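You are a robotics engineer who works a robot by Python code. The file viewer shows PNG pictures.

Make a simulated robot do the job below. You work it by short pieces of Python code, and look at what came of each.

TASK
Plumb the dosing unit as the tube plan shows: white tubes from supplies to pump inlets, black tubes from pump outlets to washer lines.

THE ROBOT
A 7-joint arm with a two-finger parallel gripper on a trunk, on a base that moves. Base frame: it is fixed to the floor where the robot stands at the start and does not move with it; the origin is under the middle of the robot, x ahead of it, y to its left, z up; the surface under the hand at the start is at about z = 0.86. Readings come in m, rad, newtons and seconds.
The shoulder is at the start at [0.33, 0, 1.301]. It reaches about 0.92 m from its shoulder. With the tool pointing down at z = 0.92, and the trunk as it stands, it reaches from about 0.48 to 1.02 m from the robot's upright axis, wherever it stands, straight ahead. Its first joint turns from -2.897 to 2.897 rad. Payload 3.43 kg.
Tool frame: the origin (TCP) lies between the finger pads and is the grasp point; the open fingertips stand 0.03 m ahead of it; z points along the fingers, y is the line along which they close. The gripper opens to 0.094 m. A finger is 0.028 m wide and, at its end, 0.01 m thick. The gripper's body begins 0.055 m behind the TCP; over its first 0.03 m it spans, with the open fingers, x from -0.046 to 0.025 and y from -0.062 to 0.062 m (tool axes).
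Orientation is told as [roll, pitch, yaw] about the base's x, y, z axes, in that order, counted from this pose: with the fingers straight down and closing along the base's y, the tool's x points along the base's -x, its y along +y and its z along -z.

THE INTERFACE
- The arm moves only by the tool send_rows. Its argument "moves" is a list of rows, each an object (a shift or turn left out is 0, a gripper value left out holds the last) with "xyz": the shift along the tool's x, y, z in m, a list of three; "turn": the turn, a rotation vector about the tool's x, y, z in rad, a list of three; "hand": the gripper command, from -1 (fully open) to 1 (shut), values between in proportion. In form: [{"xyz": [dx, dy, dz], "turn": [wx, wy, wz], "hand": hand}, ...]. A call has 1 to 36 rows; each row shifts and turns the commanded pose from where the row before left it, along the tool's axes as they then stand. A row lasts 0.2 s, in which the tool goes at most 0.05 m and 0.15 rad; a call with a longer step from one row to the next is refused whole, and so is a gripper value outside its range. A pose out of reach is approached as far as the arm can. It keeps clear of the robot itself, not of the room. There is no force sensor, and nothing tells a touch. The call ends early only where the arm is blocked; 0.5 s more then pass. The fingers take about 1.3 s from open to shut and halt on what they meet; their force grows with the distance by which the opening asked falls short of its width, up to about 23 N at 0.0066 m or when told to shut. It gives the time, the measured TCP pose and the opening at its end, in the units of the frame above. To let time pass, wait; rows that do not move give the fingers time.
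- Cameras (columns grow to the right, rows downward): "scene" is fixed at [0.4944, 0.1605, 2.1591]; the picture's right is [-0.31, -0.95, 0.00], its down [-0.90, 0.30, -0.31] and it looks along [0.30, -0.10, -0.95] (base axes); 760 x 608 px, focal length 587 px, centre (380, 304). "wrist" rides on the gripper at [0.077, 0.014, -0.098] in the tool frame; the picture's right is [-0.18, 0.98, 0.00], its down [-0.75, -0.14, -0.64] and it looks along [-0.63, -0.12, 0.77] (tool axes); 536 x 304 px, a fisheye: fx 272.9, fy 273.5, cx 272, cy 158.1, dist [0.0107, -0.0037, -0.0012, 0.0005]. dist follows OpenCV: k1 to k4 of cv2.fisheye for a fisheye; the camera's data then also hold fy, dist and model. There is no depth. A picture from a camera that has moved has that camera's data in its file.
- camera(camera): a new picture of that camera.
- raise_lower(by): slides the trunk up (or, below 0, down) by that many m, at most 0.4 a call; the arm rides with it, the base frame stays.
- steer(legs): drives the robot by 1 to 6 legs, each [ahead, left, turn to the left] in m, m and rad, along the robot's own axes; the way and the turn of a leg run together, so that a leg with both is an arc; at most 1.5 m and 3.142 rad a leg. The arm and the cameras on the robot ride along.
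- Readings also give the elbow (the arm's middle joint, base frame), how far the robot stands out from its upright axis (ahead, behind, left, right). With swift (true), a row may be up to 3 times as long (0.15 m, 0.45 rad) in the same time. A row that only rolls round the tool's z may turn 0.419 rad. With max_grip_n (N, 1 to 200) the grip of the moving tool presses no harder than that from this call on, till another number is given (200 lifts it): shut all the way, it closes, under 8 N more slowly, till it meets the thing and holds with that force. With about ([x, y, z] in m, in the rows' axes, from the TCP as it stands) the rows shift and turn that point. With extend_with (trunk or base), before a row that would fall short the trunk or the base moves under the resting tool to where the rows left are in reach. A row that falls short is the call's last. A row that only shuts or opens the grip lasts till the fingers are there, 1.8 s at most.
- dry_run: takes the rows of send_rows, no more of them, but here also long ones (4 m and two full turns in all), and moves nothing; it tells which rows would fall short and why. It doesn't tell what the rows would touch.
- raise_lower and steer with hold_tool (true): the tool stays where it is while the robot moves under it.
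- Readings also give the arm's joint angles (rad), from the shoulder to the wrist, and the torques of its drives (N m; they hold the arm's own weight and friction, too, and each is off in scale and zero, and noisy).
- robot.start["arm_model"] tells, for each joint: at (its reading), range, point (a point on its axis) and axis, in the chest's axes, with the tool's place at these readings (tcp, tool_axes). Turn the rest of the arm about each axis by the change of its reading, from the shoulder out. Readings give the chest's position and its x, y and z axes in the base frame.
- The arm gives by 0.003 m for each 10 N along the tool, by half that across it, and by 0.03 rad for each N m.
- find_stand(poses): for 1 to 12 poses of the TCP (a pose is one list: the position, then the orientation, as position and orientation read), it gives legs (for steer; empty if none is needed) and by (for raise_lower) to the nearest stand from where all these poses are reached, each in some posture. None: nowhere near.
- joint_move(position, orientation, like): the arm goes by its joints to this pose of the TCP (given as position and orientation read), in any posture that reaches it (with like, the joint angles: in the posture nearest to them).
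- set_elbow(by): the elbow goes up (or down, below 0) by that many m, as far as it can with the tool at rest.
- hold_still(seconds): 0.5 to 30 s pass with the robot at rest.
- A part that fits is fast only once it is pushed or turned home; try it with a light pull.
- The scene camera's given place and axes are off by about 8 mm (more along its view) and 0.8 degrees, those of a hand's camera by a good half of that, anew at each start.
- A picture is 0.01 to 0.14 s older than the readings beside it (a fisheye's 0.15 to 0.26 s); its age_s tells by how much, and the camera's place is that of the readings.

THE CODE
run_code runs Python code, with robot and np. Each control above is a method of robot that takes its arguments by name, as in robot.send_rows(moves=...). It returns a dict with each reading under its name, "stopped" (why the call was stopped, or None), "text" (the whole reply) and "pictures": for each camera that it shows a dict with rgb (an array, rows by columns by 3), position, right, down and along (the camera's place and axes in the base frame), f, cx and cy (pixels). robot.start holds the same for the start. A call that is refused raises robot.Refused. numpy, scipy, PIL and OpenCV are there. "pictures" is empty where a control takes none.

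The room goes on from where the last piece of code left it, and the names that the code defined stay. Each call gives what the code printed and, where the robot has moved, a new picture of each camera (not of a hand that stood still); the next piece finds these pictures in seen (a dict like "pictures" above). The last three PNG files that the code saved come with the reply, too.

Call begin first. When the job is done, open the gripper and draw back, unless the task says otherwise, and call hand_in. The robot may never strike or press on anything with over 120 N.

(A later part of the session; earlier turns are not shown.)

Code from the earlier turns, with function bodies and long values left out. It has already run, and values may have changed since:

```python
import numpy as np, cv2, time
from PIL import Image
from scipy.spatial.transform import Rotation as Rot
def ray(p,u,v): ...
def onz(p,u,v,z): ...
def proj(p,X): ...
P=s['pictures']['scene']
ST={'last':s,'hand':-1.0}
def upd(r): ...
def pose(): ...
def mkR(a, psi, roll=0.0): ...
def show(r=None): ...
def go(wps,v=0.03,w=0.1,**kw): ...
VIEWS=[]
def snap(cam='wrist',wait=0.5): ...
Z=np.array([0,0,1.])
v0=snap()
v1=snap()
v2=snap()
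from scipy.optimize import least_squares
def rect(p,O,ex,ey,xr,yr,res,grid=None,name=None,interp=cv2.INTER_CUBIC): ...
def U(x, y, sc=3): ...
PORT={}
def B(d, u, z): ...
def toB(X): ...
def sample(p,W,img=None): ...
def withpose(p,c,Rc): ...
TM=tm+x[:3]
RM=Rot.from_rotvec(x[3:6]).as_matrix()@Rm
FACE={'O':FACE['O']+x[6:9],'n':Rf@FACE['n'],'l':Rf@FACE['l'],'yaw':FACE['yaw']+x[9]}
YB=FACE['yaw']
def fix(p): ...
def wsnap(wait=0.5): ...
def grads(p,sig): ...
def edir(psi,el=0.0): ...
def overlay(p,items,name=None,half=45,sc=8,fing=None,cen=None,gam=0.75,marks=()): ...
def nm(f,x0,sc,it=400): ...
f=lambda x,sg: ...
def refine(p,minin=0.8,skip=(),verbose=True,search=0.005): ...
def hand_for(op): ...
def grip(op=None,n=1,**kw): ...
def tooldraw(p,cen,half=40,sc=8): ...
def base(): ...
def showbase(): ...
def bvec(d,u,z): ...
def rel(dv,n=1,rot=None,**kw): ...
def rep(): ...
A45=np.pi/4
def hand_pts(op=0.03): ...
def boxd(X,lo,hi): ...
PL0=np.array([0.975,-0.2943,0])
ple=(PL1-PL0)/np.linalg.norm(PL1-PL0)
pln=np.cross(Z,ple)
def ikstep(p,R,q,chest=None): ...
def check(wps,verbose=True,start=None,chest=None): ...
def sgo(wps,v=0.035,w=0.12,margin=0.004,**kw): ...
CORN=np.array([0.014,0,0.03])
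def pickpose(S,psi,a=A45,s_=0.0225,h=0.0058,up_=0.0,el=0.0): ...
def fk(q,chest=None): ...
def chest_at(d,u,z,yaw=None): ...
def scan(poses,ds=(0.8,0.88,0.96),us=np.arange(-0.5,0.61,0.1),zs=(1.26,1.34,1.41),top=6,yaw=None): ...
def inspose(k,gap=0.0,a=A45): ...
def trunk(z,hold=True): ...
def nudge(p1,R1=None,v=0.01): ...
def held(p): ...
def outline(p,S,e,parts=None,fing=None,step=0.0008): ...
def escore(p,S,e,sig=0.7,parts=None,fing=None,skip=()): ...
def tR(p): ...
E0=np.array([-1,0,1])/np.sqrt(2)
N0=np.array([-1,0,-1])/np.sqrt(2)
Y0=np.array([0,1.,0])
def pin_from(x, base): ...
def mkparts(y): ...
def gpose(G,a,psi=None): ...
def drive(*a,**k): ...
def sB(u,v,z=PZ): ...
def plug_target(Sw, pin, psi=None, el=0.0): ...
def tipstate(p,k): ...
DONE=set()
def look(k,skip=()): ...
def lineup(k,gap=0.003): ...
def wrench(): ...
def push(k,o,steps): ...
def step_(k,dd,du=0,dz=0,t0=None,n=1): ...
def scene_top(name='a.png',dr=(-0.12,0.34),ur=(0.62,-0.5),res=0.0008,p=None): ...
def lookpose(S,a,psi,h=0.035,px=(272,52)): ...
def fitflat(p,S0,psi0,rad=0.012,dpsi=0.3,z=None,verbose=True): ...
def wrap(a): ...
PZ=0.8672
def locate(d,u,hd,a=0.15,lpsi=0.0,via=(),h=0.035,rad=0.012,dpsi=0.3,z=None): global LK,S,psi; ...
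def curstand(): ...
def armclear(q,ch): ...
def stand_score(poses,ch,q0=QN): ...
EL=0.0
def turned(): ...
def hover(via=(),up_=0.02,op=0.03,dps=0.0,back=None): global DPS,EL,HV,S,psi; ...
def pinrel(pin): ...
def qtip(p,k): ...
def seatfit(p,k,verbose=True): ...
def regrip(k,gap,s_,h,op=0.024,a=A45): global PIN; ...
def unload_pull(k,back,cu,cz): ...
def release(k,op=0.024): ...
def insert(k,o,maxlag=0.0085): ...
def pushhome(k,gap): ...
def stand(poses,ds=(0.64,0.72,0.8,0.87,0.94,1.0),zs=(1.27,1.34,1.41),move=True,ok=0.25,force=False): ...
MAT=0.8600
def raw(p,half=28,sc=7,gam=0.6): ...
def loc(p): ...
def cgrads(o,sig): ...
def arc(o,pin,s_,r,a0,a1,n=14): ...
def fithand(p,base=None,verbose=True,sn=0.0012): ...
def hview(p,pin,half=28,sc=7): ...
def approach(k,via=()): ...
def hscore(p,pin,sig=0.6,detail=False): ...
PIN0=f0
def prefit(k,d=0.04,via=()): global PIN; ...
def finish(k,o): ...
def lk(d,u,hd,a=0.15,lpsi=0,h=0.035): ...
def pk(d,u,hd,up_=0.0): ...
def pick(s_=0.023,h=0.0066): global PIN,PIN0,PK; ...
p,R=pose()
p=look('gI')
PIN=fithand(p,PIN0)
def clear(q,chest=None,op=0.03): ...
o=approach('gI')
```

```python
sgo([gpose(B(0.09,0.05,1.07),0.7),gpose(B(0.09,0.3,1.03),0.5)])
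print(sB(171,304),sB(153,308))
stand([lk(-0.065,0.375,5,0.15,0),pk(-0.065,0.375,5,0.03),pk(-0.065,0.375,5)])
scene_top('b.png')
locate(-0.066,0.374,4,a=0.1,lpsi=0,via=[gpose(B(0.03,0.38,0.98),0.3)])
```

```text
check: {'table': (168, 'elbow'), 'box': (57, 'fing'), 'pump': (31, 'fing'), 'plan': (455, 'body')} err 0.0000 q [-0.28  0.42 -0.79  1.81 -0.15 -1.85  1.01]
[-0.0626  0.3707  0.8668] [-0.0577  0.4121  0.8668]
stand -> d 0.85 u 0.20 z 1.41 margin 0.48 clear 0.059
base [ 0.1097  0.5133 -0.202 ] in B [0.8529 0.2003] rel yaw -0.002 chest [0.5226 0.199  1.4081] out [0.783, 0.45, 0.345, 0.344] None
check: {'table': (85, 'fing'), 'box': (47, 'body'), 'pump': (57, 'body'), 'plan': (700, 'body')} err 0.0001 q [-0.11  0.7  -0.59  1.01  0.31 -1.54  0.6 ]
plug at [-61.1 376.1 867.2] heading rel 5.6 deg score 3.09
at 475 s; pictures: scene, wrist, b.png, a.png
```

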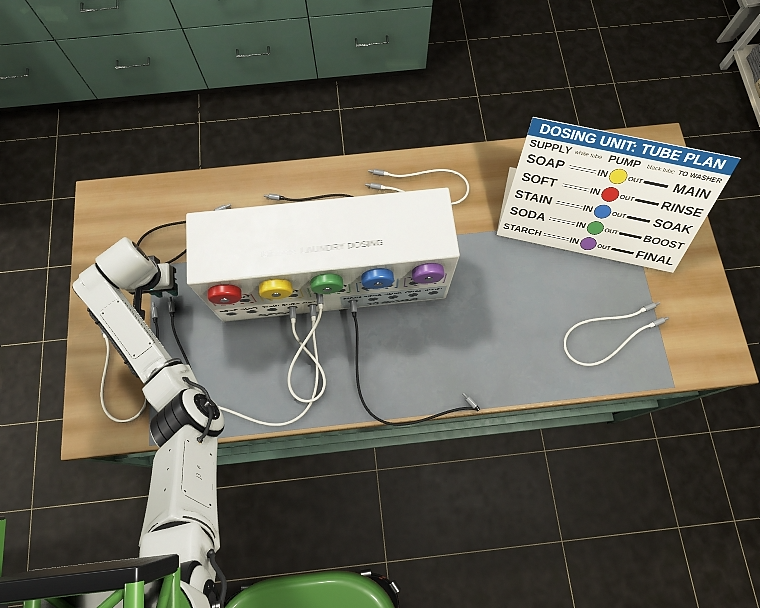

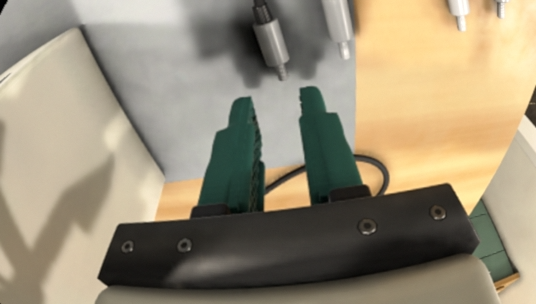

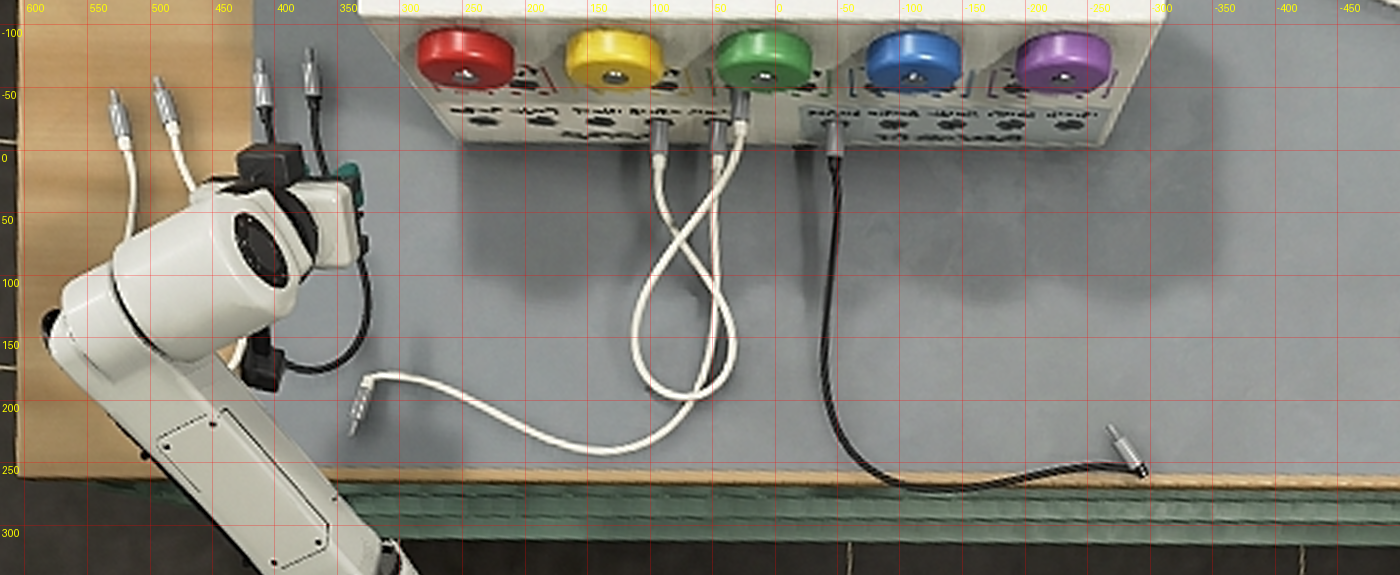

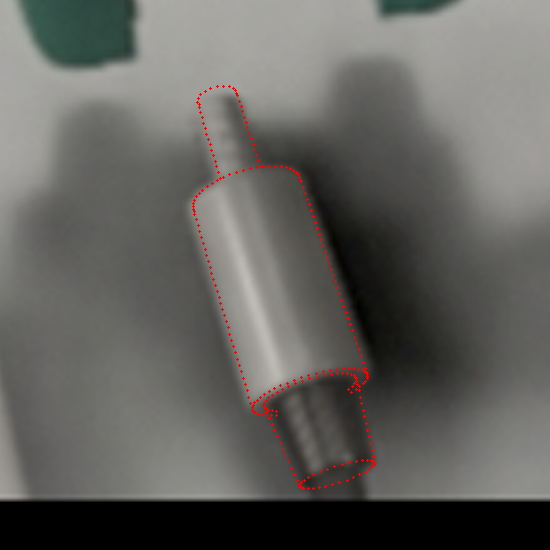

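```python
WHITE=False
hover(back=bvec(0.0,0,0.02));pick()
p,R=pose()
sgo([(p+bvec(0.0,0,0.02),R),gpose(B(0.04,0.37,0.98),A45)],v=0.02,w=0.08)
p=wsnap();PIN=fithand(p,PIN0);Image.fromarray(np.hstack([hview(PK,PIN0),hview(p,PIN)])).save('b.png')
print('head',toB(onz(P,145,465,1.6)),toB(onz(P,145,465,1.7)))
scan([pose(),gpose(B(0.08,0.36,1.2),1.1,YB-0.2),gpose(B(0.09,0.36,1.4),1.5,YB-0.4),gpose(B(0.10,0.36,1.53),1.8,YB-0.4)],ds=(0.79,0.85),us=np.arange(0.3,0.91,0.1));
```

```text
check: {'table': (50, 'cam'), 'box': (44, 'body'), 'pump': (72, 'body'), 'plan': (706, 'elbow')} err 0.0000 q [ 0.04  0.2  -0.66  1.47 -0.33 -0.96  0.66]
joint fit: shift [ 0.1 -0.1  0.4] z 867.6 dpsi -0.3 el 0.2 lat 0.1 score 5.97
corner err mm: along -1.1 side 1.3 up 0.4
opening 0.0125 | shoulder ahead of corner 22.3, axis above corner 6.7 mm, pitch -0.3
in hand: dy -0.06 dn 2.34 mm dpitch 12.3 dyaw 0.0 deg, scores [7.1 6.  2.3 2.5] | shoulder ahead of corner 24.2, axis above corner 8.2 mm, pitch 11.7
check: {'table': (48, 'cam'), 'box': (45, 'body'), 'pump': (74, 'body'), 'plan': (722, 'body')} err 0.0000 q [-0.    0.05 -0.66  1.9  -0.44 -1.31  0.65]
in hand: dy 0.25 dn 0.26 mm dpitch -0.1 dyaw 0.3 deg, scores [1.6 4.6 4.2 7.5] | shoulder ahead of corner 24.2, axis above corner 8.5 mm, pitch 11.6
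head [0.3535 0.1427 1.6   ] [0.3629 0.1048 1.7   ]
[0.44 0.44 0.15 0.85 0.9  1.41]
[0.4  0.4  0.16 0.85 0.8  1.41]
[0.32 0.32 0.15 0.85 0.9  1.34]
[0.32 0.32 0.14 0.79 0.9  1.41]
[0.28 0.28 0.14 0.79 0.8  1.41]
[0.25 0.25 0.1  0.85 0.8  1.34]
at 486 s; pictures: scene, wrist, a.png, b.png
```

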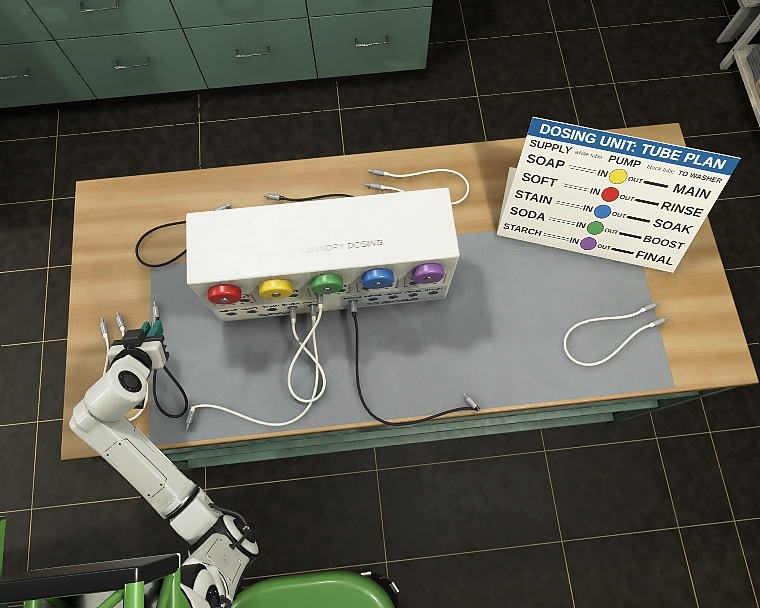

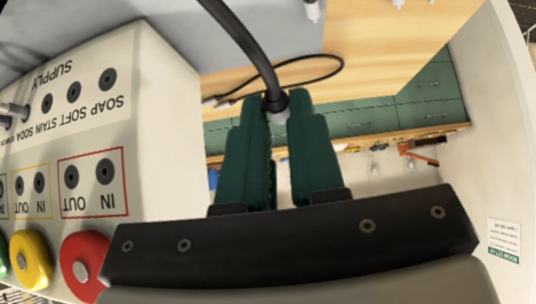

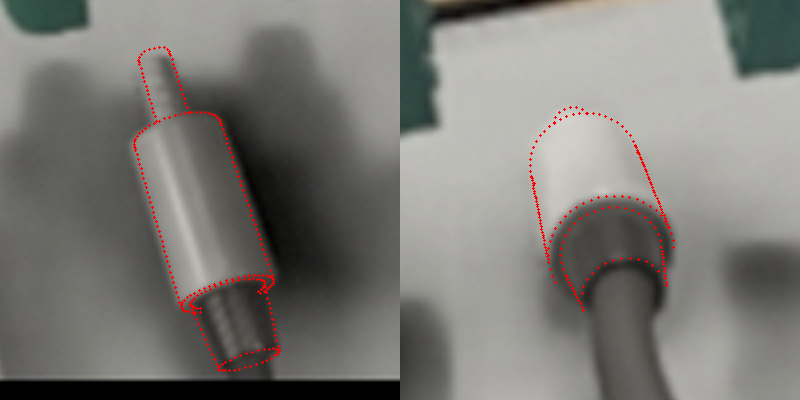

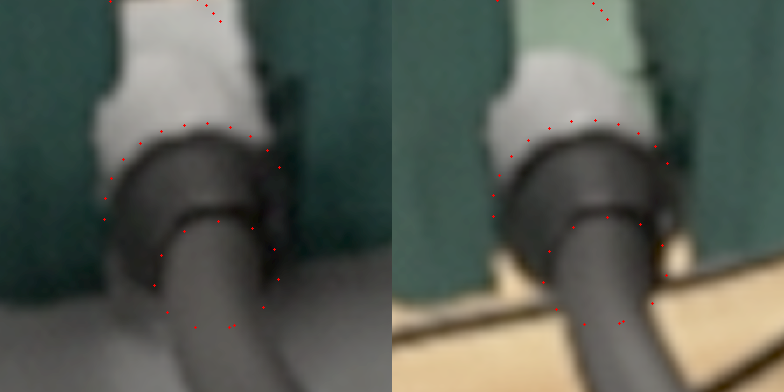

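```python
def fithand(p,base=None,verbose=True,sn=0.0008,sp=0.2,rng=0.17):
    base=base or PIN
    pen=lambda y:(y[0]/0.0012)**2+(y[1]/sn)**2*0.5+(y[2]/sp)**2+(y[3]/0.04)**2
    c=[(hscore(p,pin_from([0,a,b,0],base),0.9)-pen([0,a,b,0]),a,b) for a in np.arange(-0.0015,0.00201,0.0005) for b in np.arange(-min(rng,0.075),rng+1e-6,0.025)]
    c.sort(reverse=True);out=[nm(lambda y:-hscore(p,pin_from(y,base))+pen(y),[0,a,b,0],[.0003,.0003,.015,.015],it=200) for _,a,b in c[:2]]
    y,fv=min(out,key=lambda o:o[1]);pin=pin_from(y,base)
    if verbose: print('in hand: dy %.2f dn %.2f mm dpitch %.1f dyaw %.1f deg, scores'%(y[0]*1e3,y[1]*1e3,np.degrees(y[2]),np.degrees(y[3])),np.round(hscore(p,pin,detail=True),1),'|',pinrel(pin))
    return pin
def pick(s_=0.023,h=0.0066):
    global PIN,PK,PIN0
    el=EL if abs(EL)>0.05 else 0.0
    Sg,ps=turned()
    if el==0: Sg=Sg-Z*0.015*np.sin(EL)
    pp,Rp=pickpose(Sg,ps,s_=s_,h=h,el=el)
    cz=(pp+Rp@CORN)[2]
    if cz<MAT+0.0006: pp=pp+Z*(MAT+0.0006-cz)
    go([(pp+0.004*Z,Rp)],v=0.01,w=0.05);pa=refine(wsnap(),skip=DONE,verbose=False)
    t,R=tR(pa);rel(pp+Rp@CORN-(t+R@CORN));pb=refine(wsnap(),skip=DONE,verbose=False);t,R=tR(pb)
    err=(t+R@CORN)-(pp+Rp@CORN);print('corner err mm: along %.1f side %.1f up %.1f'%(err@edir(ps)*1e3,err@np.cross(Z,edir(ps))*1e3,err[2]*1e3))
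    if err[2]>0.002: raise RuntimeError('finger rests on something')
    if np.linalg.norm(err)>0.0011:
        rel(-err);pb=refine(wsnap(),skip=DONE,verbose=False);t,R=tR(pb)
    PIN={'S':R.T@(Sg-t),'e':R.T@edir(ps,el)};PIN['S'][1]=0.0005;PIN['e'][1]=0
    grip(None,n=2);PK=wsnap();print('opening',PK['open'],'|',pinrel(PIN))
    PIN=fithand(PK,sn=0.0012,sp=0.02,rng=0.0);PIN0=PIN
    if not 0.0105<PK['open']<0.0135: raise RuntimeError('odd opening')
PIN0=fithand(PK,{'S':CORN+0.0223*E0+0.0067*N0+0.0005*Y0,'e':E0},sn=0.0012,sp=0.02,rng=0.0);PIN=fithand(VIEWS[-1],PIN0)
drive(0.85,0.75)
sgo([gpose(B(0.06,0.37,1.2),1.1,YB-0.2),gpose(B(0.07,0.37,1.4),1.5,YB-0.4),gpose(B(0.08,0.36,1.54),1.8,YB-0.4)],v=0.015,w=0.06);upd(robot.hold_still(seconds=3));show()
```

```text
in hand: dy -0.08 dn 0.66 mm dpitch -0.1 dyaw 1.0 deg, scores [2.  6.4 0.2 2.7] | shoulder ahead of corner 22.3, axis above corner 7.4 mm, pitch -0.1
in hand: dy 0.12 dn 0.20 mm dpitch -0.2 dyaw -0.2 deg, scores [3.3 5.5 1.7 7.4] | shoulder ahead of corner 22.3, axis above corner 7.6 mm, pitch -0.3
base [ 0.221   1.0435 -0.202 ] in B [0.8495 0.7421] rel yaw -0.002 chest [0.5195 0.7423 1.41  ] out [0.829, 0.45, 0.34, 0.429] None
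check: {'table': (161, 'cam'), 'box': (80, 'fing'), 'pump': (86, 'body'), 'plan': (741, 'body')} err 0.0000 q [ 0.65  0.79  0.1   2.3   0.34 -1.31 -0.09]
t 509.6 pos [0.8751, 0.5287, 1.5434] ori [-3.133, -1.339, 2.537] open 0.0126 stop None 
  q [0.66, 0.796, 0.103, 2.293, 0.358, -1.311, -0.093] elbow [0.7296, 0.7568, 1.1726] tau [-1.54, 19.41, -0.72, 3.9, 0.22, 1.03, 0.13]
at 510 s; pictures: scene, wrist
```

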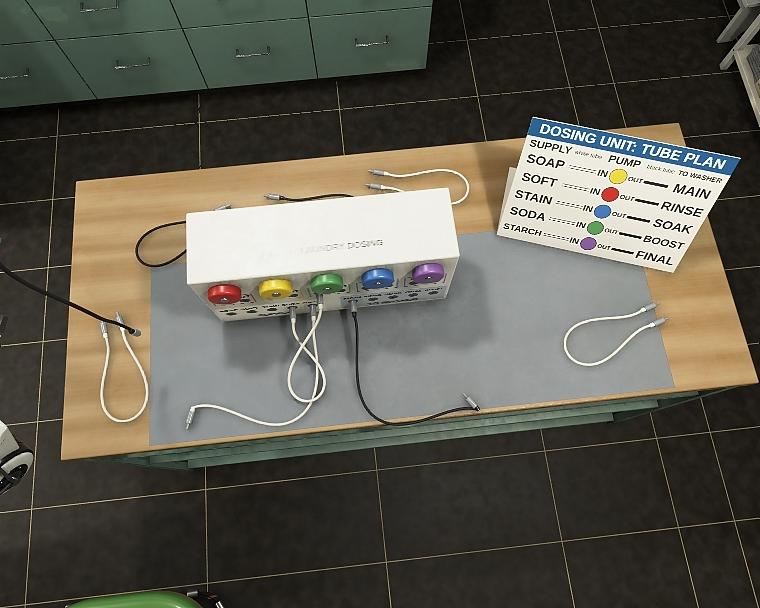

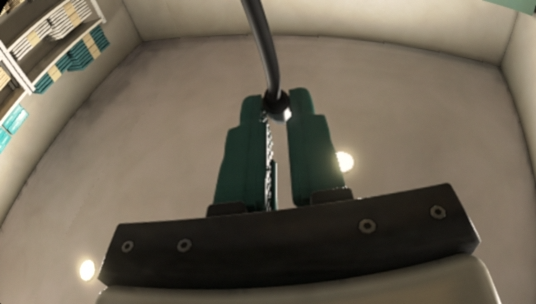

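```python
drive(0.85,-0.05,hold=False);upd(robot.hold_still(seconds=6))
s1=snap('scene',0);print(toB(pose()[0]))
sgo([gpose(B(0.11,-0.44,1.40),1.6,YB-0.4),gpose(B(0.11,-0.44,1.33),1.4,YB-0.3),gpose(B(0.09,-0.35,1.26),1.15,YB-0.2)],v=0.01,w=0.06)
sgo([gpose(B(0.07,-0.24,1.16),0.9),gpose(B(0.08,-0.10,1.04),0.72)],v=0.02,w=0.08)
o=approach('RINSE')
```

```text
base [ 0.0596  0.2675 -0.209 ] in B [ 0.8531 -0.0505] rel yaw -0.009 chest [ 0.5232 -0.0519  1.4091] out [0.78, 0.45, 0.338, 0.401] None
[ 0.1117 -0.4279  1.5434]
check: {'table': (180, 'elbow'), 'box': (166, 'fing'), 'pump': (180, 'fing'), 'plan': (264, 'fing')} err 0.0000 q [ 0.67  0.37 -0.    2.43  0.43 -1.68 -0.16]
check: {'table': (177, 'elbow'), 'box': (55, 'fing'), 'pump': (29, 'fing'), 'plan': (244, 'fing')} err 0.0000 q [ 0.28 -0.05 -0.33  2.31 -0.04 -1.55  0.02]
check: {'table': (131, 'cam'), 'box': (42, 'fing'), 'pump': (33, 'fing'), 'plan': (345, 'fing')} err 0.0000 q [ 0.26 -0.14 -0.32  2.12 -0.08 -1.2   0.05]
in hand: dy -0.07 dn -0.13 mm dpitch 2.1 dyaw -0.7 deg, scores [4.7 4.2 3.3 7.2] | shoulder ahead of corner 22.5, axis above corner 7.1 mm, pitch 1.9
check: {'table': (84, 'cam'), 'box': (25, 'fing'), 'pump': (45, 'motor'), 'plan': (336, 'fing')} err 0.0000 q [ 0.25 -0.11 -0.31  1.95 -0.07 -1.09  0.05]
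  RINSE tip gap 10.6 du -0.14 dz -1.29 mm; axis yaw -0.2 pitch -0.1 deg; finger gap 26.7
  RINSE tip gap 3.4 du -0.99 dz -0.02 mm; axis yaw -0.2 pitch -0.1 deg; finger gap 19.4
  RINSE tip gap 2.8 du -0.00 dz -0.01 mm; axis yaw -0.2 pitch -0.0 deg; finger gap 18.9
  ports used 2 corr [-0.5 -0.4  0.1  0.6 -0.1 -0.4]
at 543 s; pictures: scene, wrist, b.png
```

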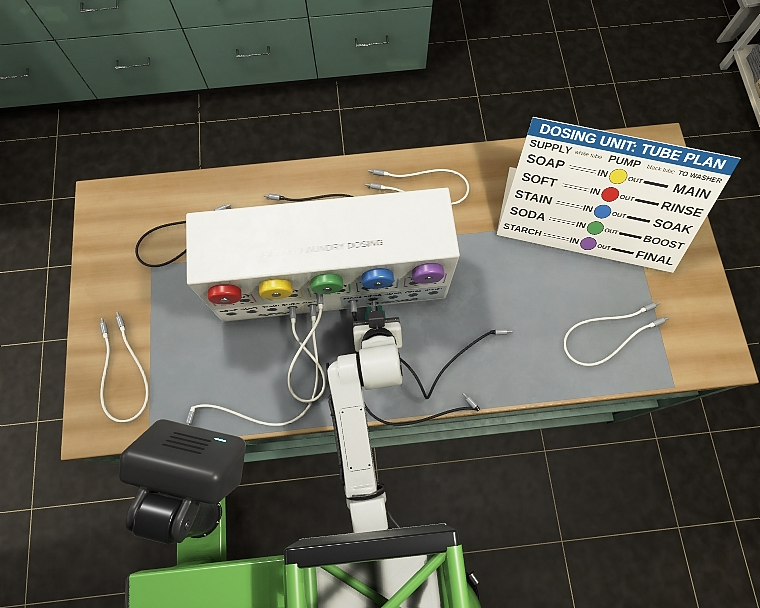

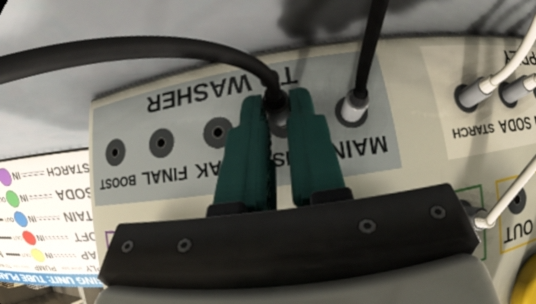

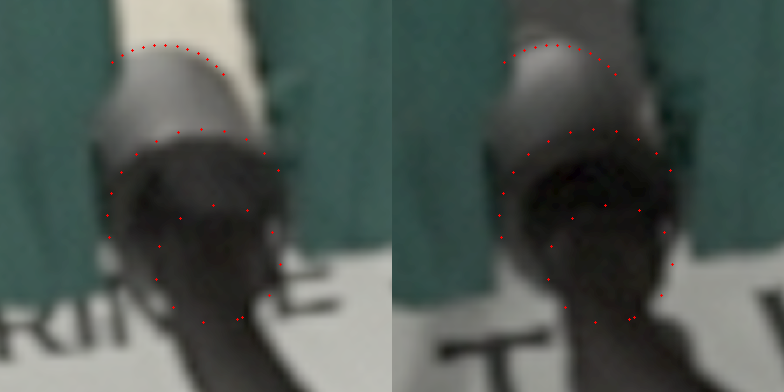

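```python
def fitport(p,k,search=0.003,rad=0.0108,minin=0.4):
    u0,z0=PORT[k];ang=np.linspace(0,2*np.pi,48,endpoint=False);cs=np.stack([np.cos(ang),np.sin(ang)],1)
    def W(uz): return FACE['O']+uz[...,0:1]*FACE['l']+uz[...,1:2]*Z
    X0=B(0,u0,z0);uv=proj(p,X0)[0];v=p['position']-X0
    if not(12<uv[0]<524 and 12<uv[1]<292) or -v@FACE['n']<0.35*np.linalg.norm(v) or np.linalg.norm(v)>0.4: return None
    if 'gch' not in p: I=p['rgb'].astype(float);p['gch']=I[...,1]-I[...,0]
    g=np.arange(-search,search+1e-9,0.001);C=np.stack(np.meshgrid(g,g),-1).reshape(-1,2)+[u0,z0]
    a=sample(p,W(C[:,None,:]+cs*(rad-0.002)));b=sample(p,W(C[:,None,:]+cs*(rad+0.002)))
    sc=np.nanmean(np.clip(b-a,0,60),1)
    if not np.isfinite(sc).all(): return None
    c=C[np.argmax(sc)];rs=np.arange(rad-0.003,rad+0.00301,0.0002)
    for it in range(2):
        Wp=W(c+cs[:,None,:]*rs[None,:,None]);pr=sample(p,Wp);gr=sample(p,Wp,p['gch'])
        if not np.isfinite(pr).all(): return None
        lo=pr[:,:4].mean(1);hi=pr[:,-4:].mean(1)
        ok=(hi>1.55*lo)&(hi-lo>22)&(gr.max(1)<9)&(hi>0.72*np.percentile(hi,80))
        if ok.mean()<minin: return None
        ok&=np.abs(lo-np.median(lo[ok]))<0.25*np.median(lo[ok])+4
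        if ok.mean()<minin: return None
        re=rs[-1]+0.0001-0.0002*((pr-lo[:,None])/(hi-lo+1e-9)[:,None]).sum(1)
        E=c+cs[ok]*re[ok,None]
        f=least_squares(lambda x:np.r_[(np.linalg.norm(E-x[:2],axis=1)-x[2])*1000,(x[2]-rad)*4000],[c[0],c[1],rad],loss='cauchy',f_scale=0.15,x_scale=0.001)
        c=f.x[:2]
    inl=np.abs(f.fun[:-1])<0.3
    if inl.sum()<48*minin or abs(f.x[2]-rad)>0.0005: return None
    return dict(uv=proj(p,W(c))[0],c=c,r=f.x[2],frac=inl.sum()/48)
def refine(p,skip=(),verbose=True,**kw):
    fix(p)
    det={k:d for k in PORT if k not in set(skip)-DONE for d in [fitport(p,k)] if d};p['det']=det
    if len(det)==0:
        if verbose: print('no ports')
        return p
    ks=list(det);X=np.array([B(0,*PORT[k]) for k in ks]);uv=np.array([det[k]['uv'] for k in ks])
    spx=np.array([0.08 if det[k]['frac']>0.85 else 0.25 for k in ks])[:,None]
    def mk(x):
        R=Rot.from_rotvec(x[3:]).as_matrix()@p['R'];t=p['tcp']+x[:3];return t,R
    def f(x):
        t,R=mk(x);o=withpose(p,t+R@TM,R@RM)
        return np.r_[((proj(o,X)-uv)/spx).ravel(),x[:3]/0.0007,x[3:]/0.0012]
    r=least_squares(f,np.zeros(6),x_scale=0.001,loss='soft_l1',f_scale=1.5)
    t,R=mk(r.x);p['t2'],p['R2']=t,R;Rc=R@RM
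    p['position']=t+R@TM;p['right'],p['down'],p['along']=Rc[:,0],Rc[:,1],Rc[:,2];p['corr']=r.x
    if verbose: print('ports',{k:(round(det[k]['frac'],2),np.round(e,2).tolist()) for k,e in zip(ks,r.fun[:-6].reshape(-1,2)*spx)},'corr mm/mrad',(r.x*1000).round(1))
    return p
p=refine(VIEWS[-1],skip={'RINSE'});o=tipstate(p,'RINSE')
if np.hypot(o[1],o[2])<0.0007: print(finish('RINSE',o))
```

```text
ports {'STARCH': (np.float64(0.54), [0.12, -0.02]), 'SOAK': (np.float64(0.75), [0.05, -0.09]), 'FINAL': (np.float64(1.0), [-0.01, 0.01]), 'BOOST': (np.float64(1.0), [-0.01, -0.01]), 'yO': (np.float64(0.54), [-0.14, 0.07])} corr mm/mrad [-0.6 -0.3  0.1  0.8  0.1 -0.4]
  RINSE tip gap 3.0 du 0.07 dz 0.05 mm; axis yaw -0.2 pitch -0.0 deg; finger gap 19.1
RINSE cmd/real: 2.5/3.6(3N) 5.0/4.7(5N) 7.5/7.3(5N) 10.0/8.6(9N) 11.5/9.1(11N) 13.0/9.6(13N) 14.5/10.2(15N) 16.0/10.7(18N) 17.5/13.8(16N) 19.0/14.8(16N) 20.5/14.9(20N) 22.0/14.9(23N) | du 0.0 dz -0.3 finger gap 0.9 bottomed
unloaded depth 15.0, pulled depth 15.0, pull 8 N
RINSE shoulder -0.7 mm from the face, yaw -0.2 pitch 0.4 score 4.14
True
at 561 s; pictures: scene, wrist, a.png
```

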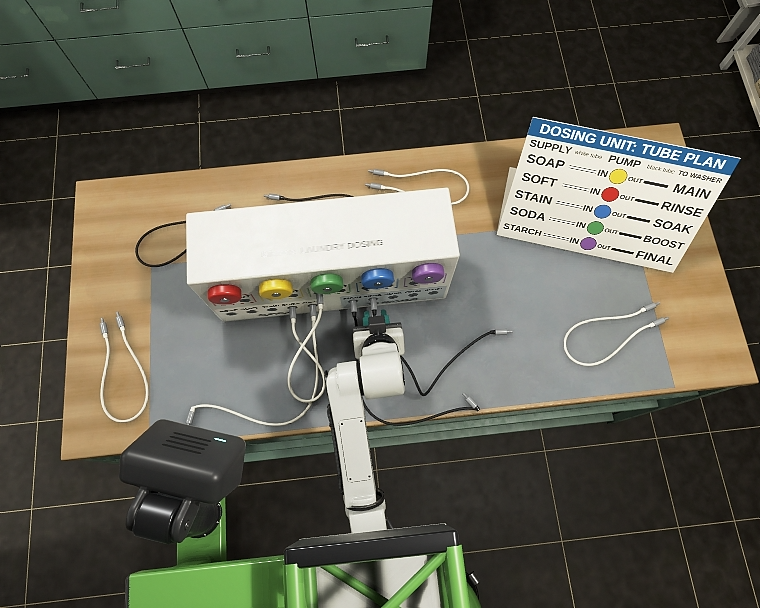

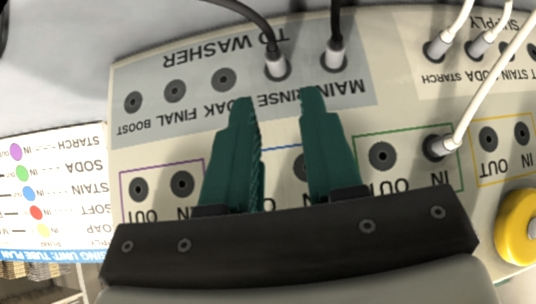

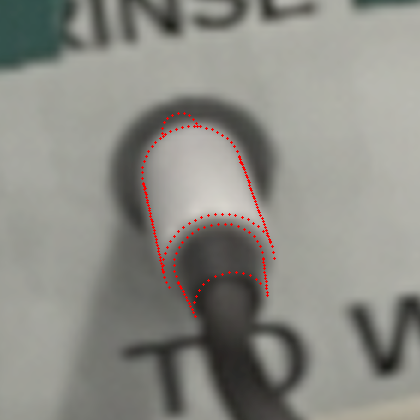

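```python
def travel(u,z=1.08,d=0.10,a=0.75,ub=None,db=0.85):
    # rise in front of the face, then ride with the base
    c=toB(pose()[0]+pose()[1]@np.array([0.0099,0,0.0259]))
    sgo([gpose(B(d,c[1],z),a)],v=0.025)
    d0,u0,_=curstand();ub=u0+(u-c[1]) if ub is None else ub
    drive(d0,ub,hold=False)
    if abs(toB(pose()[0])[1]-u)>0.01: sgo([gpose(B(d,u,z),a)],v=0.03)
travel(0.44,ub=0.38)
print(sB(119,316),sB(102,321))
stand([lk(-0.044,0.492,15,0.1,0),pk(-0.044,0.492,15,0.03),pk(-0.044,0.492,15)])
scene_top('b.png')
WHITE=True
locate(-0.043,0.495,15,a=0.1,lpsi=0,via=[gpose(B(0.03,0.47,0.98),0.3)])
hover(back=bvec(0.0,0,0.02))
```

```text
check: {'table': (159, 'cam'), 'box': (51, 'fing'), 'pump': (36, 'fing'), 'plan': (350, 'fing')} err 0.0000 q [ 0.22 -0.05 -0.32  2.44 -0.07 -1.65  0.05]
base [ 0.1471  0.6869 -0.207 ] in B [0.8509 0.3779] rel yaw -0.007 chest [0.5231 0.3753 1.4094] out [0.773, 0.45, 0.316, 0.319] None
check: {'table': (217, 'fore'), 'box': (106, 'fing'), 'pump': (110, 'fing'), 'plan': (751, 'body')} err 0.0000 q [ 0.04 -0.03 -0.5   2.38 -0.31 -1.65  0.3 ]
[-0.0473  0.4897  0.8668] [-0.0398  0.5282  0.8668]
stand ok 0.38 0.072
check: {'table': (85, 'fing'), 'box': (146, 'body'), 'pump': (166, 'body'), 'plan': (826, 'body')} err 0.0000 q [-0.06  0.57 -0.46  1.2   0.2  -1.63  0.48]
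plug at [-37.3 494.5 867.2] heading rel 17.4 deg score 3.71
check: {'table': (50, 'cam'), 'box': (149, 'body'), 'pump': (173, 'body'), 'plan': (827, 'body')} err 0.0000 q [ 0.1   0.06 -0.47  1.67 -0.02 -0.94  0.07]
joint fit: shift [-0.   0.   0.4] z 867.4 dpsi 0.1 el 0.8 lat -0.4 score 7.79
at 574 s; pictures: scene, wrist, b.png, a.png
```

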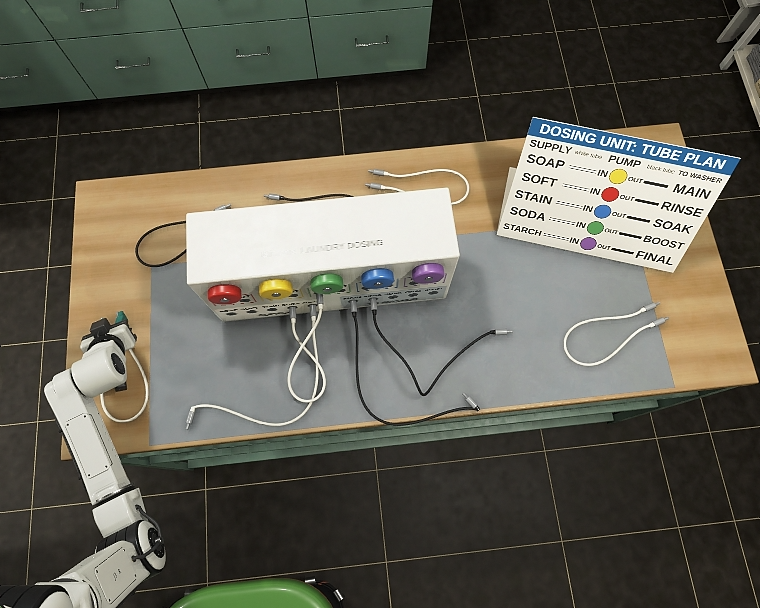

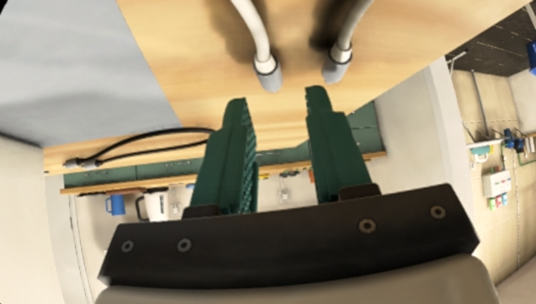

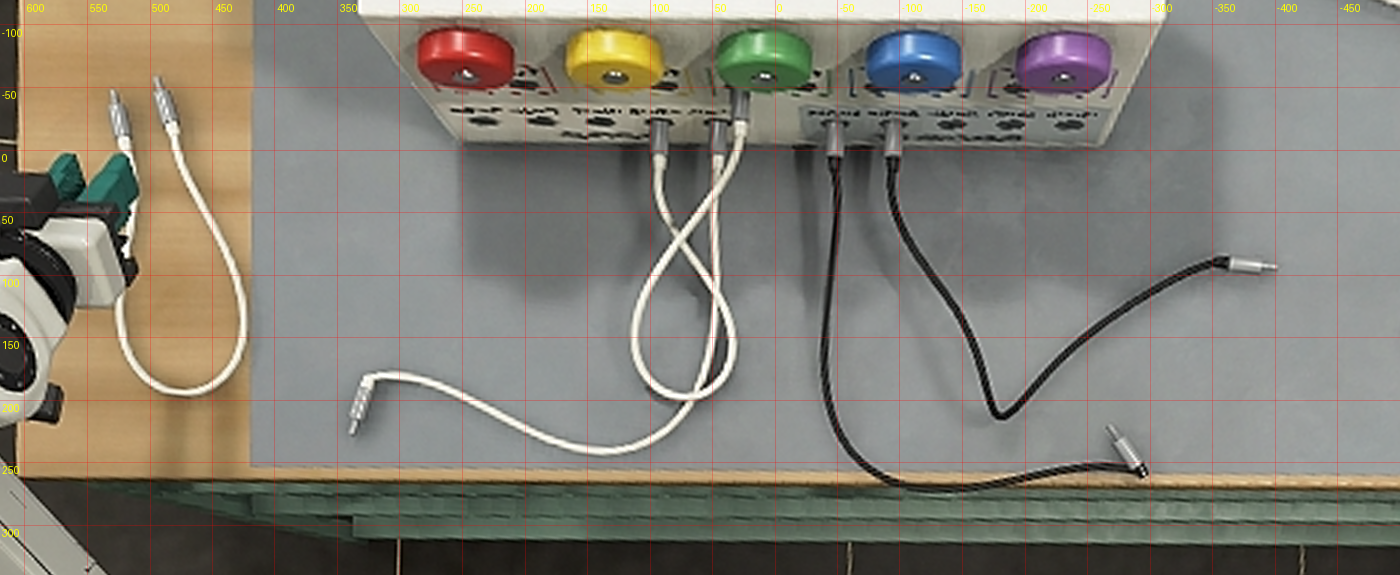

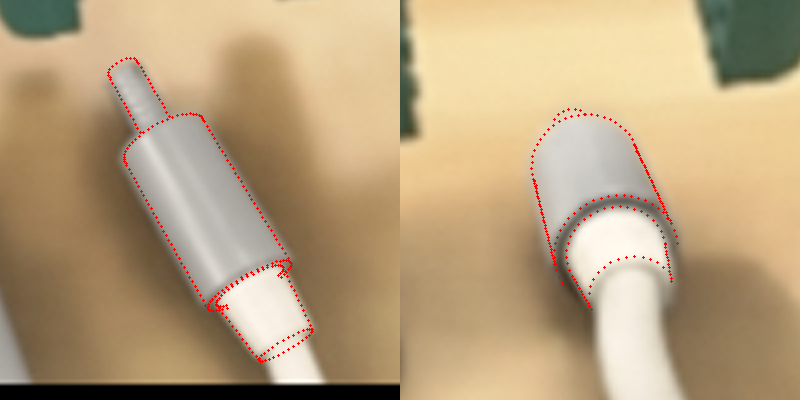

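```python
pick()
p,R=pose()
sgo([(p+bvec(0.0,0,0.02),R),gpose(B(-0.01,0.46,1.0),A45,YB+0.1),gpose(B(0.07,0.36,1.06),A45),gpose(B(0.08,0.2,1.03),A45)],v=0.02,w=0.08)
o=approach('STAIN')
```

```text
corner err mm: along 0.4 side -0.5 up 0.0
opening 0.0124 | shoulder ahead of corner 22.6, axis above corner 6.6 mm, pitch 0.2
in hand: dy -0.11 dn 0.20 mm dpitch 0.2 dyaw -0.1 deg, scores [ 5.   6.3 -7.   4.6] | shoulder ahead of corner 22.6, axis above corner 6.8 mm, pitch 0.3
check: {'table': (49, 'cam'), 'box': (55, 'fing'), 'pump': (30, 'fing'), 'plan': (600, 'body')} err 0.0000 q [ 0.43  0.   -0.08  2.24  0.25 -1.49 -0.28]
check: {'table': (133, 'cam'), 'box': (42, 'fing'), 'pump': (31, 'fing'), 'plan': (533, 'body')} err 0.0000 q [ 0.48  0.07  0.02  1.98  0.36 -1.35 -0.46]
in hand: dy -0.03 dn 0.08 mm dpitch 0.4 dyaw -0.2 deg, scores [ 4.4  5.5 -8.4  4.4] | shoulder ahead of corner 22.6, axis above corner 6.8 mm, pitch 0.8
check: {'table': (82, 'cam'), 'box': (26, 'fing'), 'pump': (47, 'motor'), 'plan': (526, 'body')} err 0.0000 q [ 0.46  0.08  0.02  1.81  0.36 -1.21 -0.51]
  STAIN tip gap 11.3 du 0.26 dz 1.60 mm; axis yaw -0.0 pitch -0.1 deg; finger gap 27.9
  STAIN tip gap 2.1 du 0.35 dz -0.14 mm; axis yaw -0.0 pitch -0.1 deg; finger gap 18.7
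  ports used 7 corr [-0.2 -0.2 -0.4  0.3 -0.1  0.1]
at 589 s; pictures: scene, wrist, b.png
```

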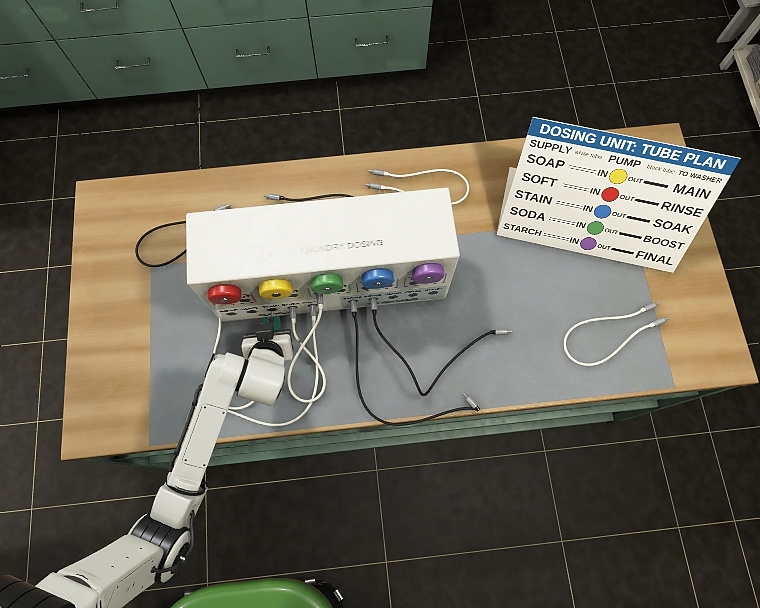

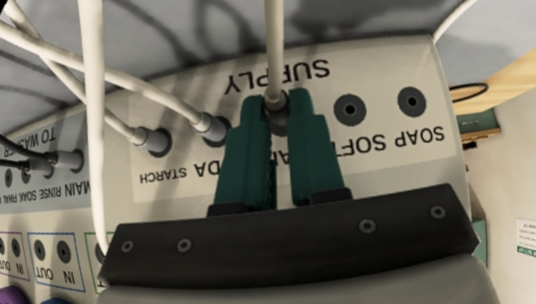

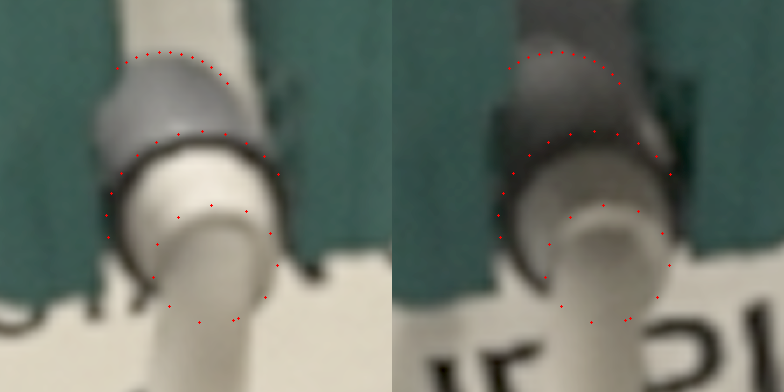

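```python
print(finish('STAIN',o))
sgo([gpose(B(0.10,0.16,1.06),0.7),gpose(B(0.06,0.36,1.03),0.5)])
scene_top('b.png');
```

```text
STAIN cmd/real: 2.5/2.6(1N) 5.0/4.1(5N) 7.5/5.5(5N) 10.0/8.5(6N) 11.5/9.1(9N) 13.0/9.7(12N) 14.5/10.1(13N) 16.0/10.6(15N) 17.5/11.2(17N) 19.0/13.8(16N) 20.5/15.1(15N) 22.0/15.5(18N) 23.5/15.5(21N) | du -0.2 dz -0.2 finger gap 0.8 finger near face
unloaded depth 15.5, pulled depth 15.5, pull 6 N
STAIN shoulder -0.4 mm from the face, yaw 0.3 pitch 0.3 score 3.91
check: {'table': (75, 'cam'), 'box': (4, 'fing'), 'pump': (33, 'motor'), 'plan': (517, 'body')} err 0.0000 q [ 0.44  0.12  0.02  1.74  0.36 -1.16 -0.49]
opening 0.0125 shoulder ahead of corner 24.9, axis above corner 12.2 mm, pitch 0.1
STAIN push home: 16.2/14.2(5N) 18.2/14.1(11N) 19.5/14.3(16N) 20.8/14.3(18N) 22.1/14.5(21N) | went 0.3 mm, finger gap 4.4
unloaded depth 14.5, pulled depth 14.5, pull 6 N
STAIN shoulder -0.7 mm from the face, yaw 0.4 pitch 0.2 score 3.80
True
check: {'table': (146, 'cam'), 'box': (51, 'fing'), 'pump': (31, 'fing'), 'plan': (543, 'body')} err 0.0000 q [ 0.11  0.13 -0.27  2.16 -0.04 -1.79  0.14]
at 628 s; pictures: scene, wrist, a.png, b.png
```

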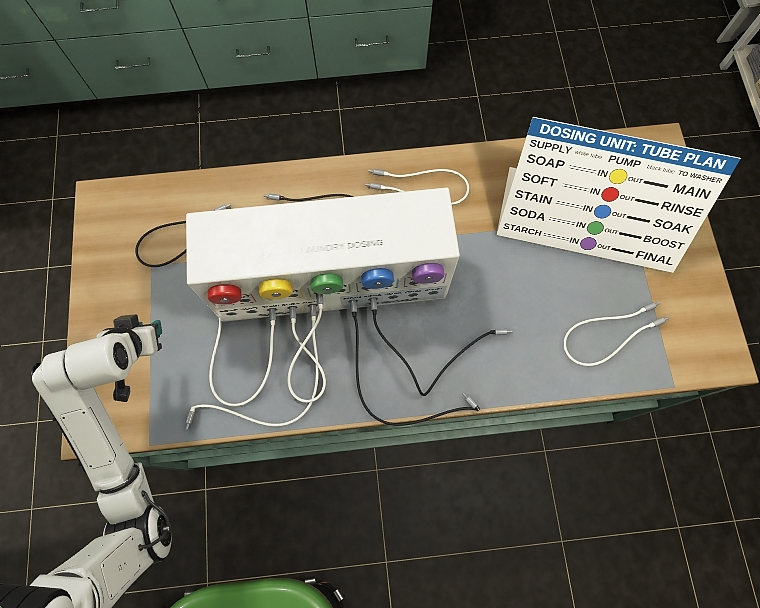

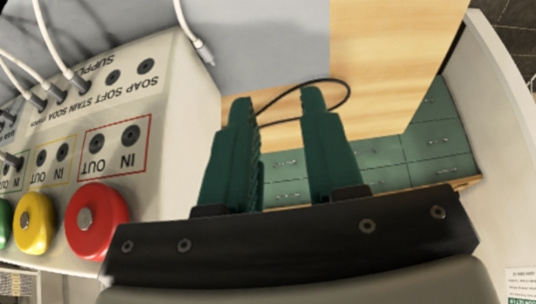

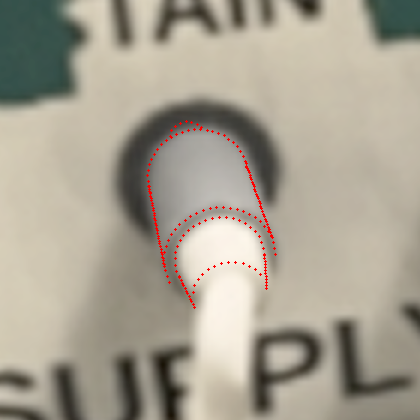

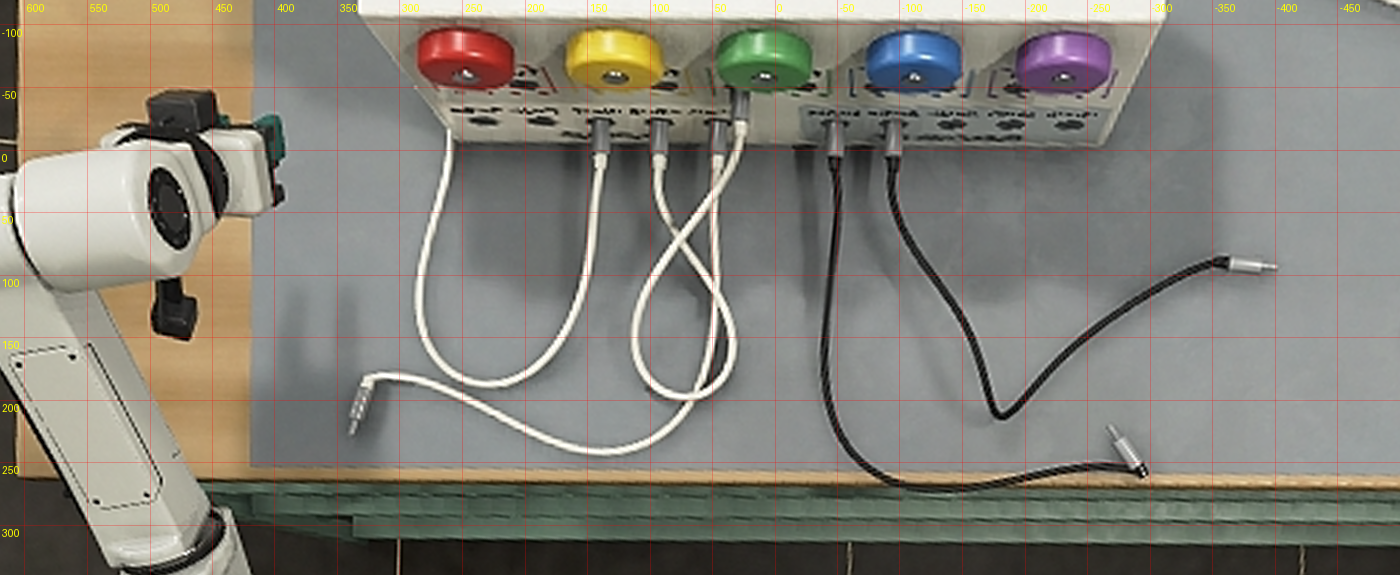

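```python
def finish(k,o):
    st=insert(k,o)
    if st=='on the face?': return False
    g=release(k)
    if g>0.0008 or st not in('bottomed','finger near face'): g=pushhome(k,g)
    return g<0.0015
def vpose(d,u,z,hd,a=0.0):
    # the middle of the fingers' end at (d,u), lowest corner at height z
    R=mkR(a,YB+np.radians(hd));return B(d,u,z+0.014*abs(np.sin(a)))-R@np.array([0,0,0.03]),R
grip(0.03)
sgo([vpose(0.085,0.30,0.96,-10,0.2),vpose(0.085,0.283,0.89,-13,0.08)])
p=wsnap();rect(p,B(0,0,0.863),FACE['l'],-FACE['n'],(0.36,0.2),(-0.07,0.13),0.0004,grid=0.02,name='a.png');
```

```text
check: {'table': (80, 'fing'), 'box': (52, 'motor'), 'pump': (40, 'motor'), 'plan': (662, 'body')} err 0.0000 q [ 0.28  0.17 -0.26  1.74  0.03 -1.83  0.21]
at 632 s; pictures: scene, wrist, a.png
```

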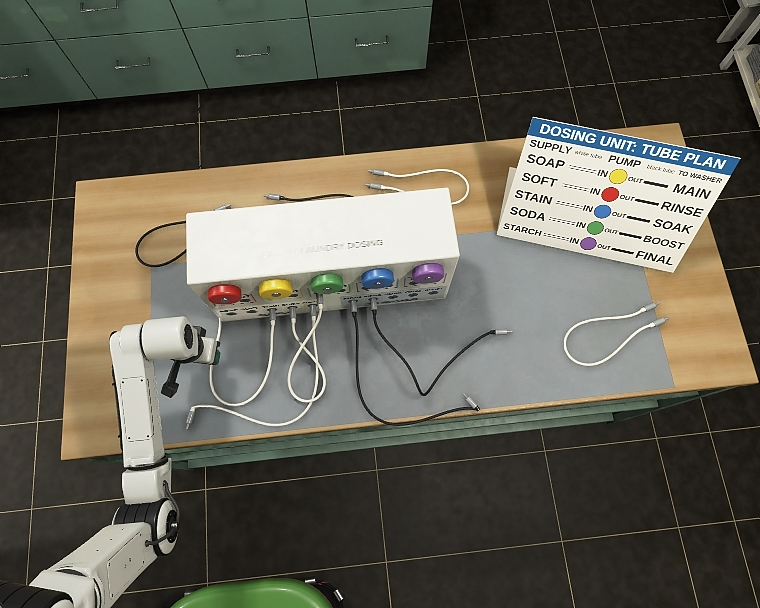

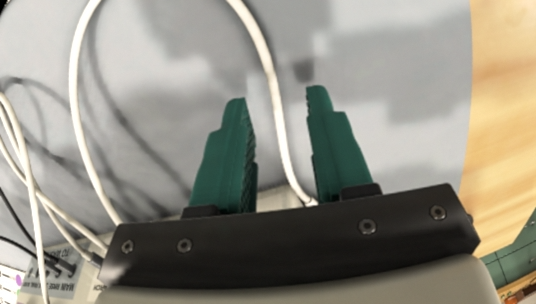

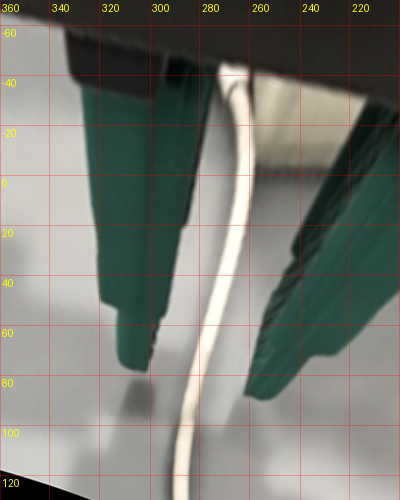

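```python
go([vpose(0.085,0.283,0.8612,-13,0.08)],v=0.01);grip(0.002,n=2);print('opening',ST['last']['opening'])
sgo([vpose(0.09,0.29,0.875,-5,0.15),vpose(0.14,0.37,0.875,25,0.2),vpose(0.14,0.385,0.8625,28,0.15)],v=0.012,w=0.06)
grip(0.03);sgo([vpose(0.14,0.385,0.93,28,0.2)])
p=wsnap()
rect(p,B(0,0,PZ),FACE['l'],-FACE['n'],(0.56,0.28),(-0.1,0.18),0.0005,grid=0.02,name='a.png');
```

```text
opening 0.0054
check: {'table': (52, 'fing'), 'box': (60, 'motor'), 'pump': (60, 'motor'), 'plan': (670, 'body')} err 0.0000 q [ 0.19 -0.05 -0.35  1.92  0.03 -1.73 -0.33]
check: {'table': (74, 'fing'), 'box': (125, 'body'), 'pump': (127, 'body'), 'plan': (771, 'body')} err 0.0000 q [ 0.18 -0.02 -0.34  2.11  0.06 -1.9  -0.32]
at 641 s; pictures: scene, wrist, a.png
```

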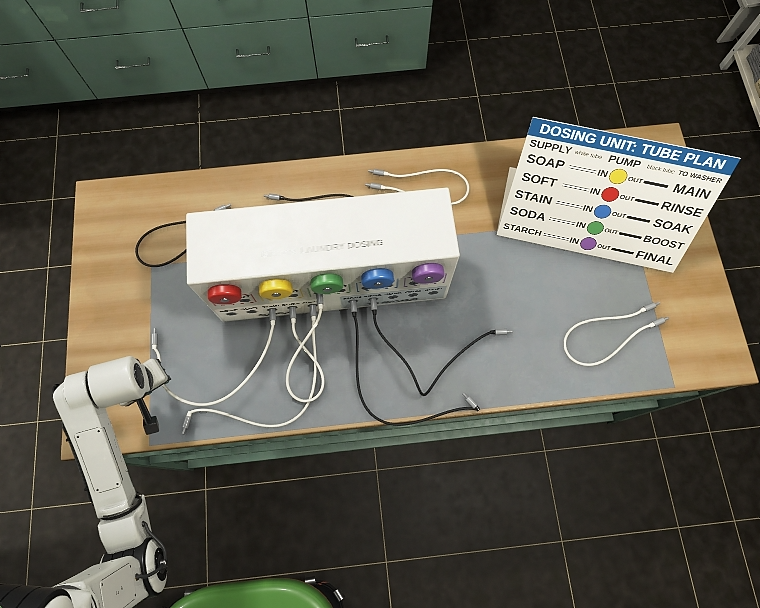

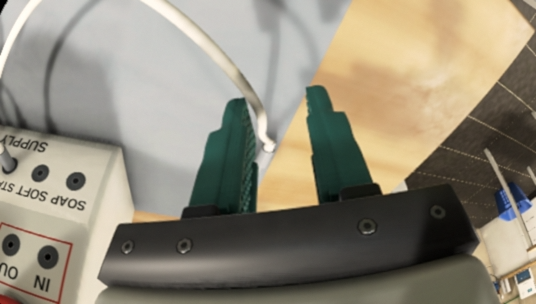

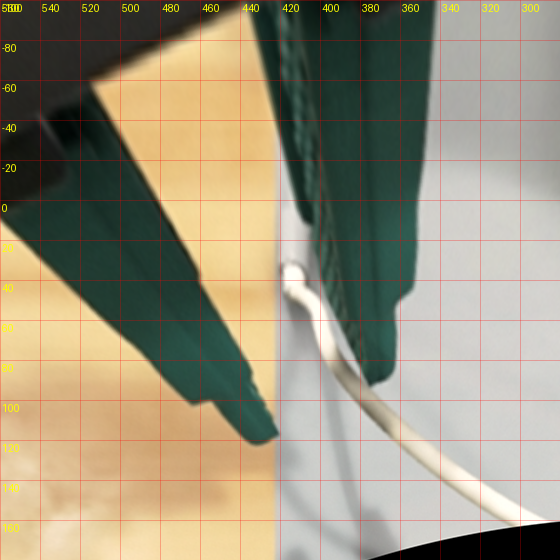

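```python
print(sB(154,333))
locate(0.005,0.413,2,a=0.1,lpsi=0)
hover(back=bvec(0.0,0,0.02))
```

```text
[0.0028 0.4097 0.8668]
check: {'table': (85, 'fing'), 'box': (82, 'body'), 'pump': (104, 'body'), 'plan': (761, 'body')} err 0.0000 q [ 0.05  0.39 -0.36  1.47  0.11 -1.74  0.3 ]
plug at [-10.9 417.1 867.2] heading rel -4.5 deg score 1.02
check: {'table': (50, 'cam'), 'box': (88, 'body'), 'pump': (116, 'body'), 'plan': (764, 'body')} err 0.0000 q [ 0.1  -0.03 -0.42  1.71 -0.35 -0.96  0.48]
joint fit: shift [-6.7  0.7 -9.4] z 859.1 dpsi 0.9 el -6.0 lat -0.3 score 2.17
at 645 s; pictures: scene, wrist, a.png
```

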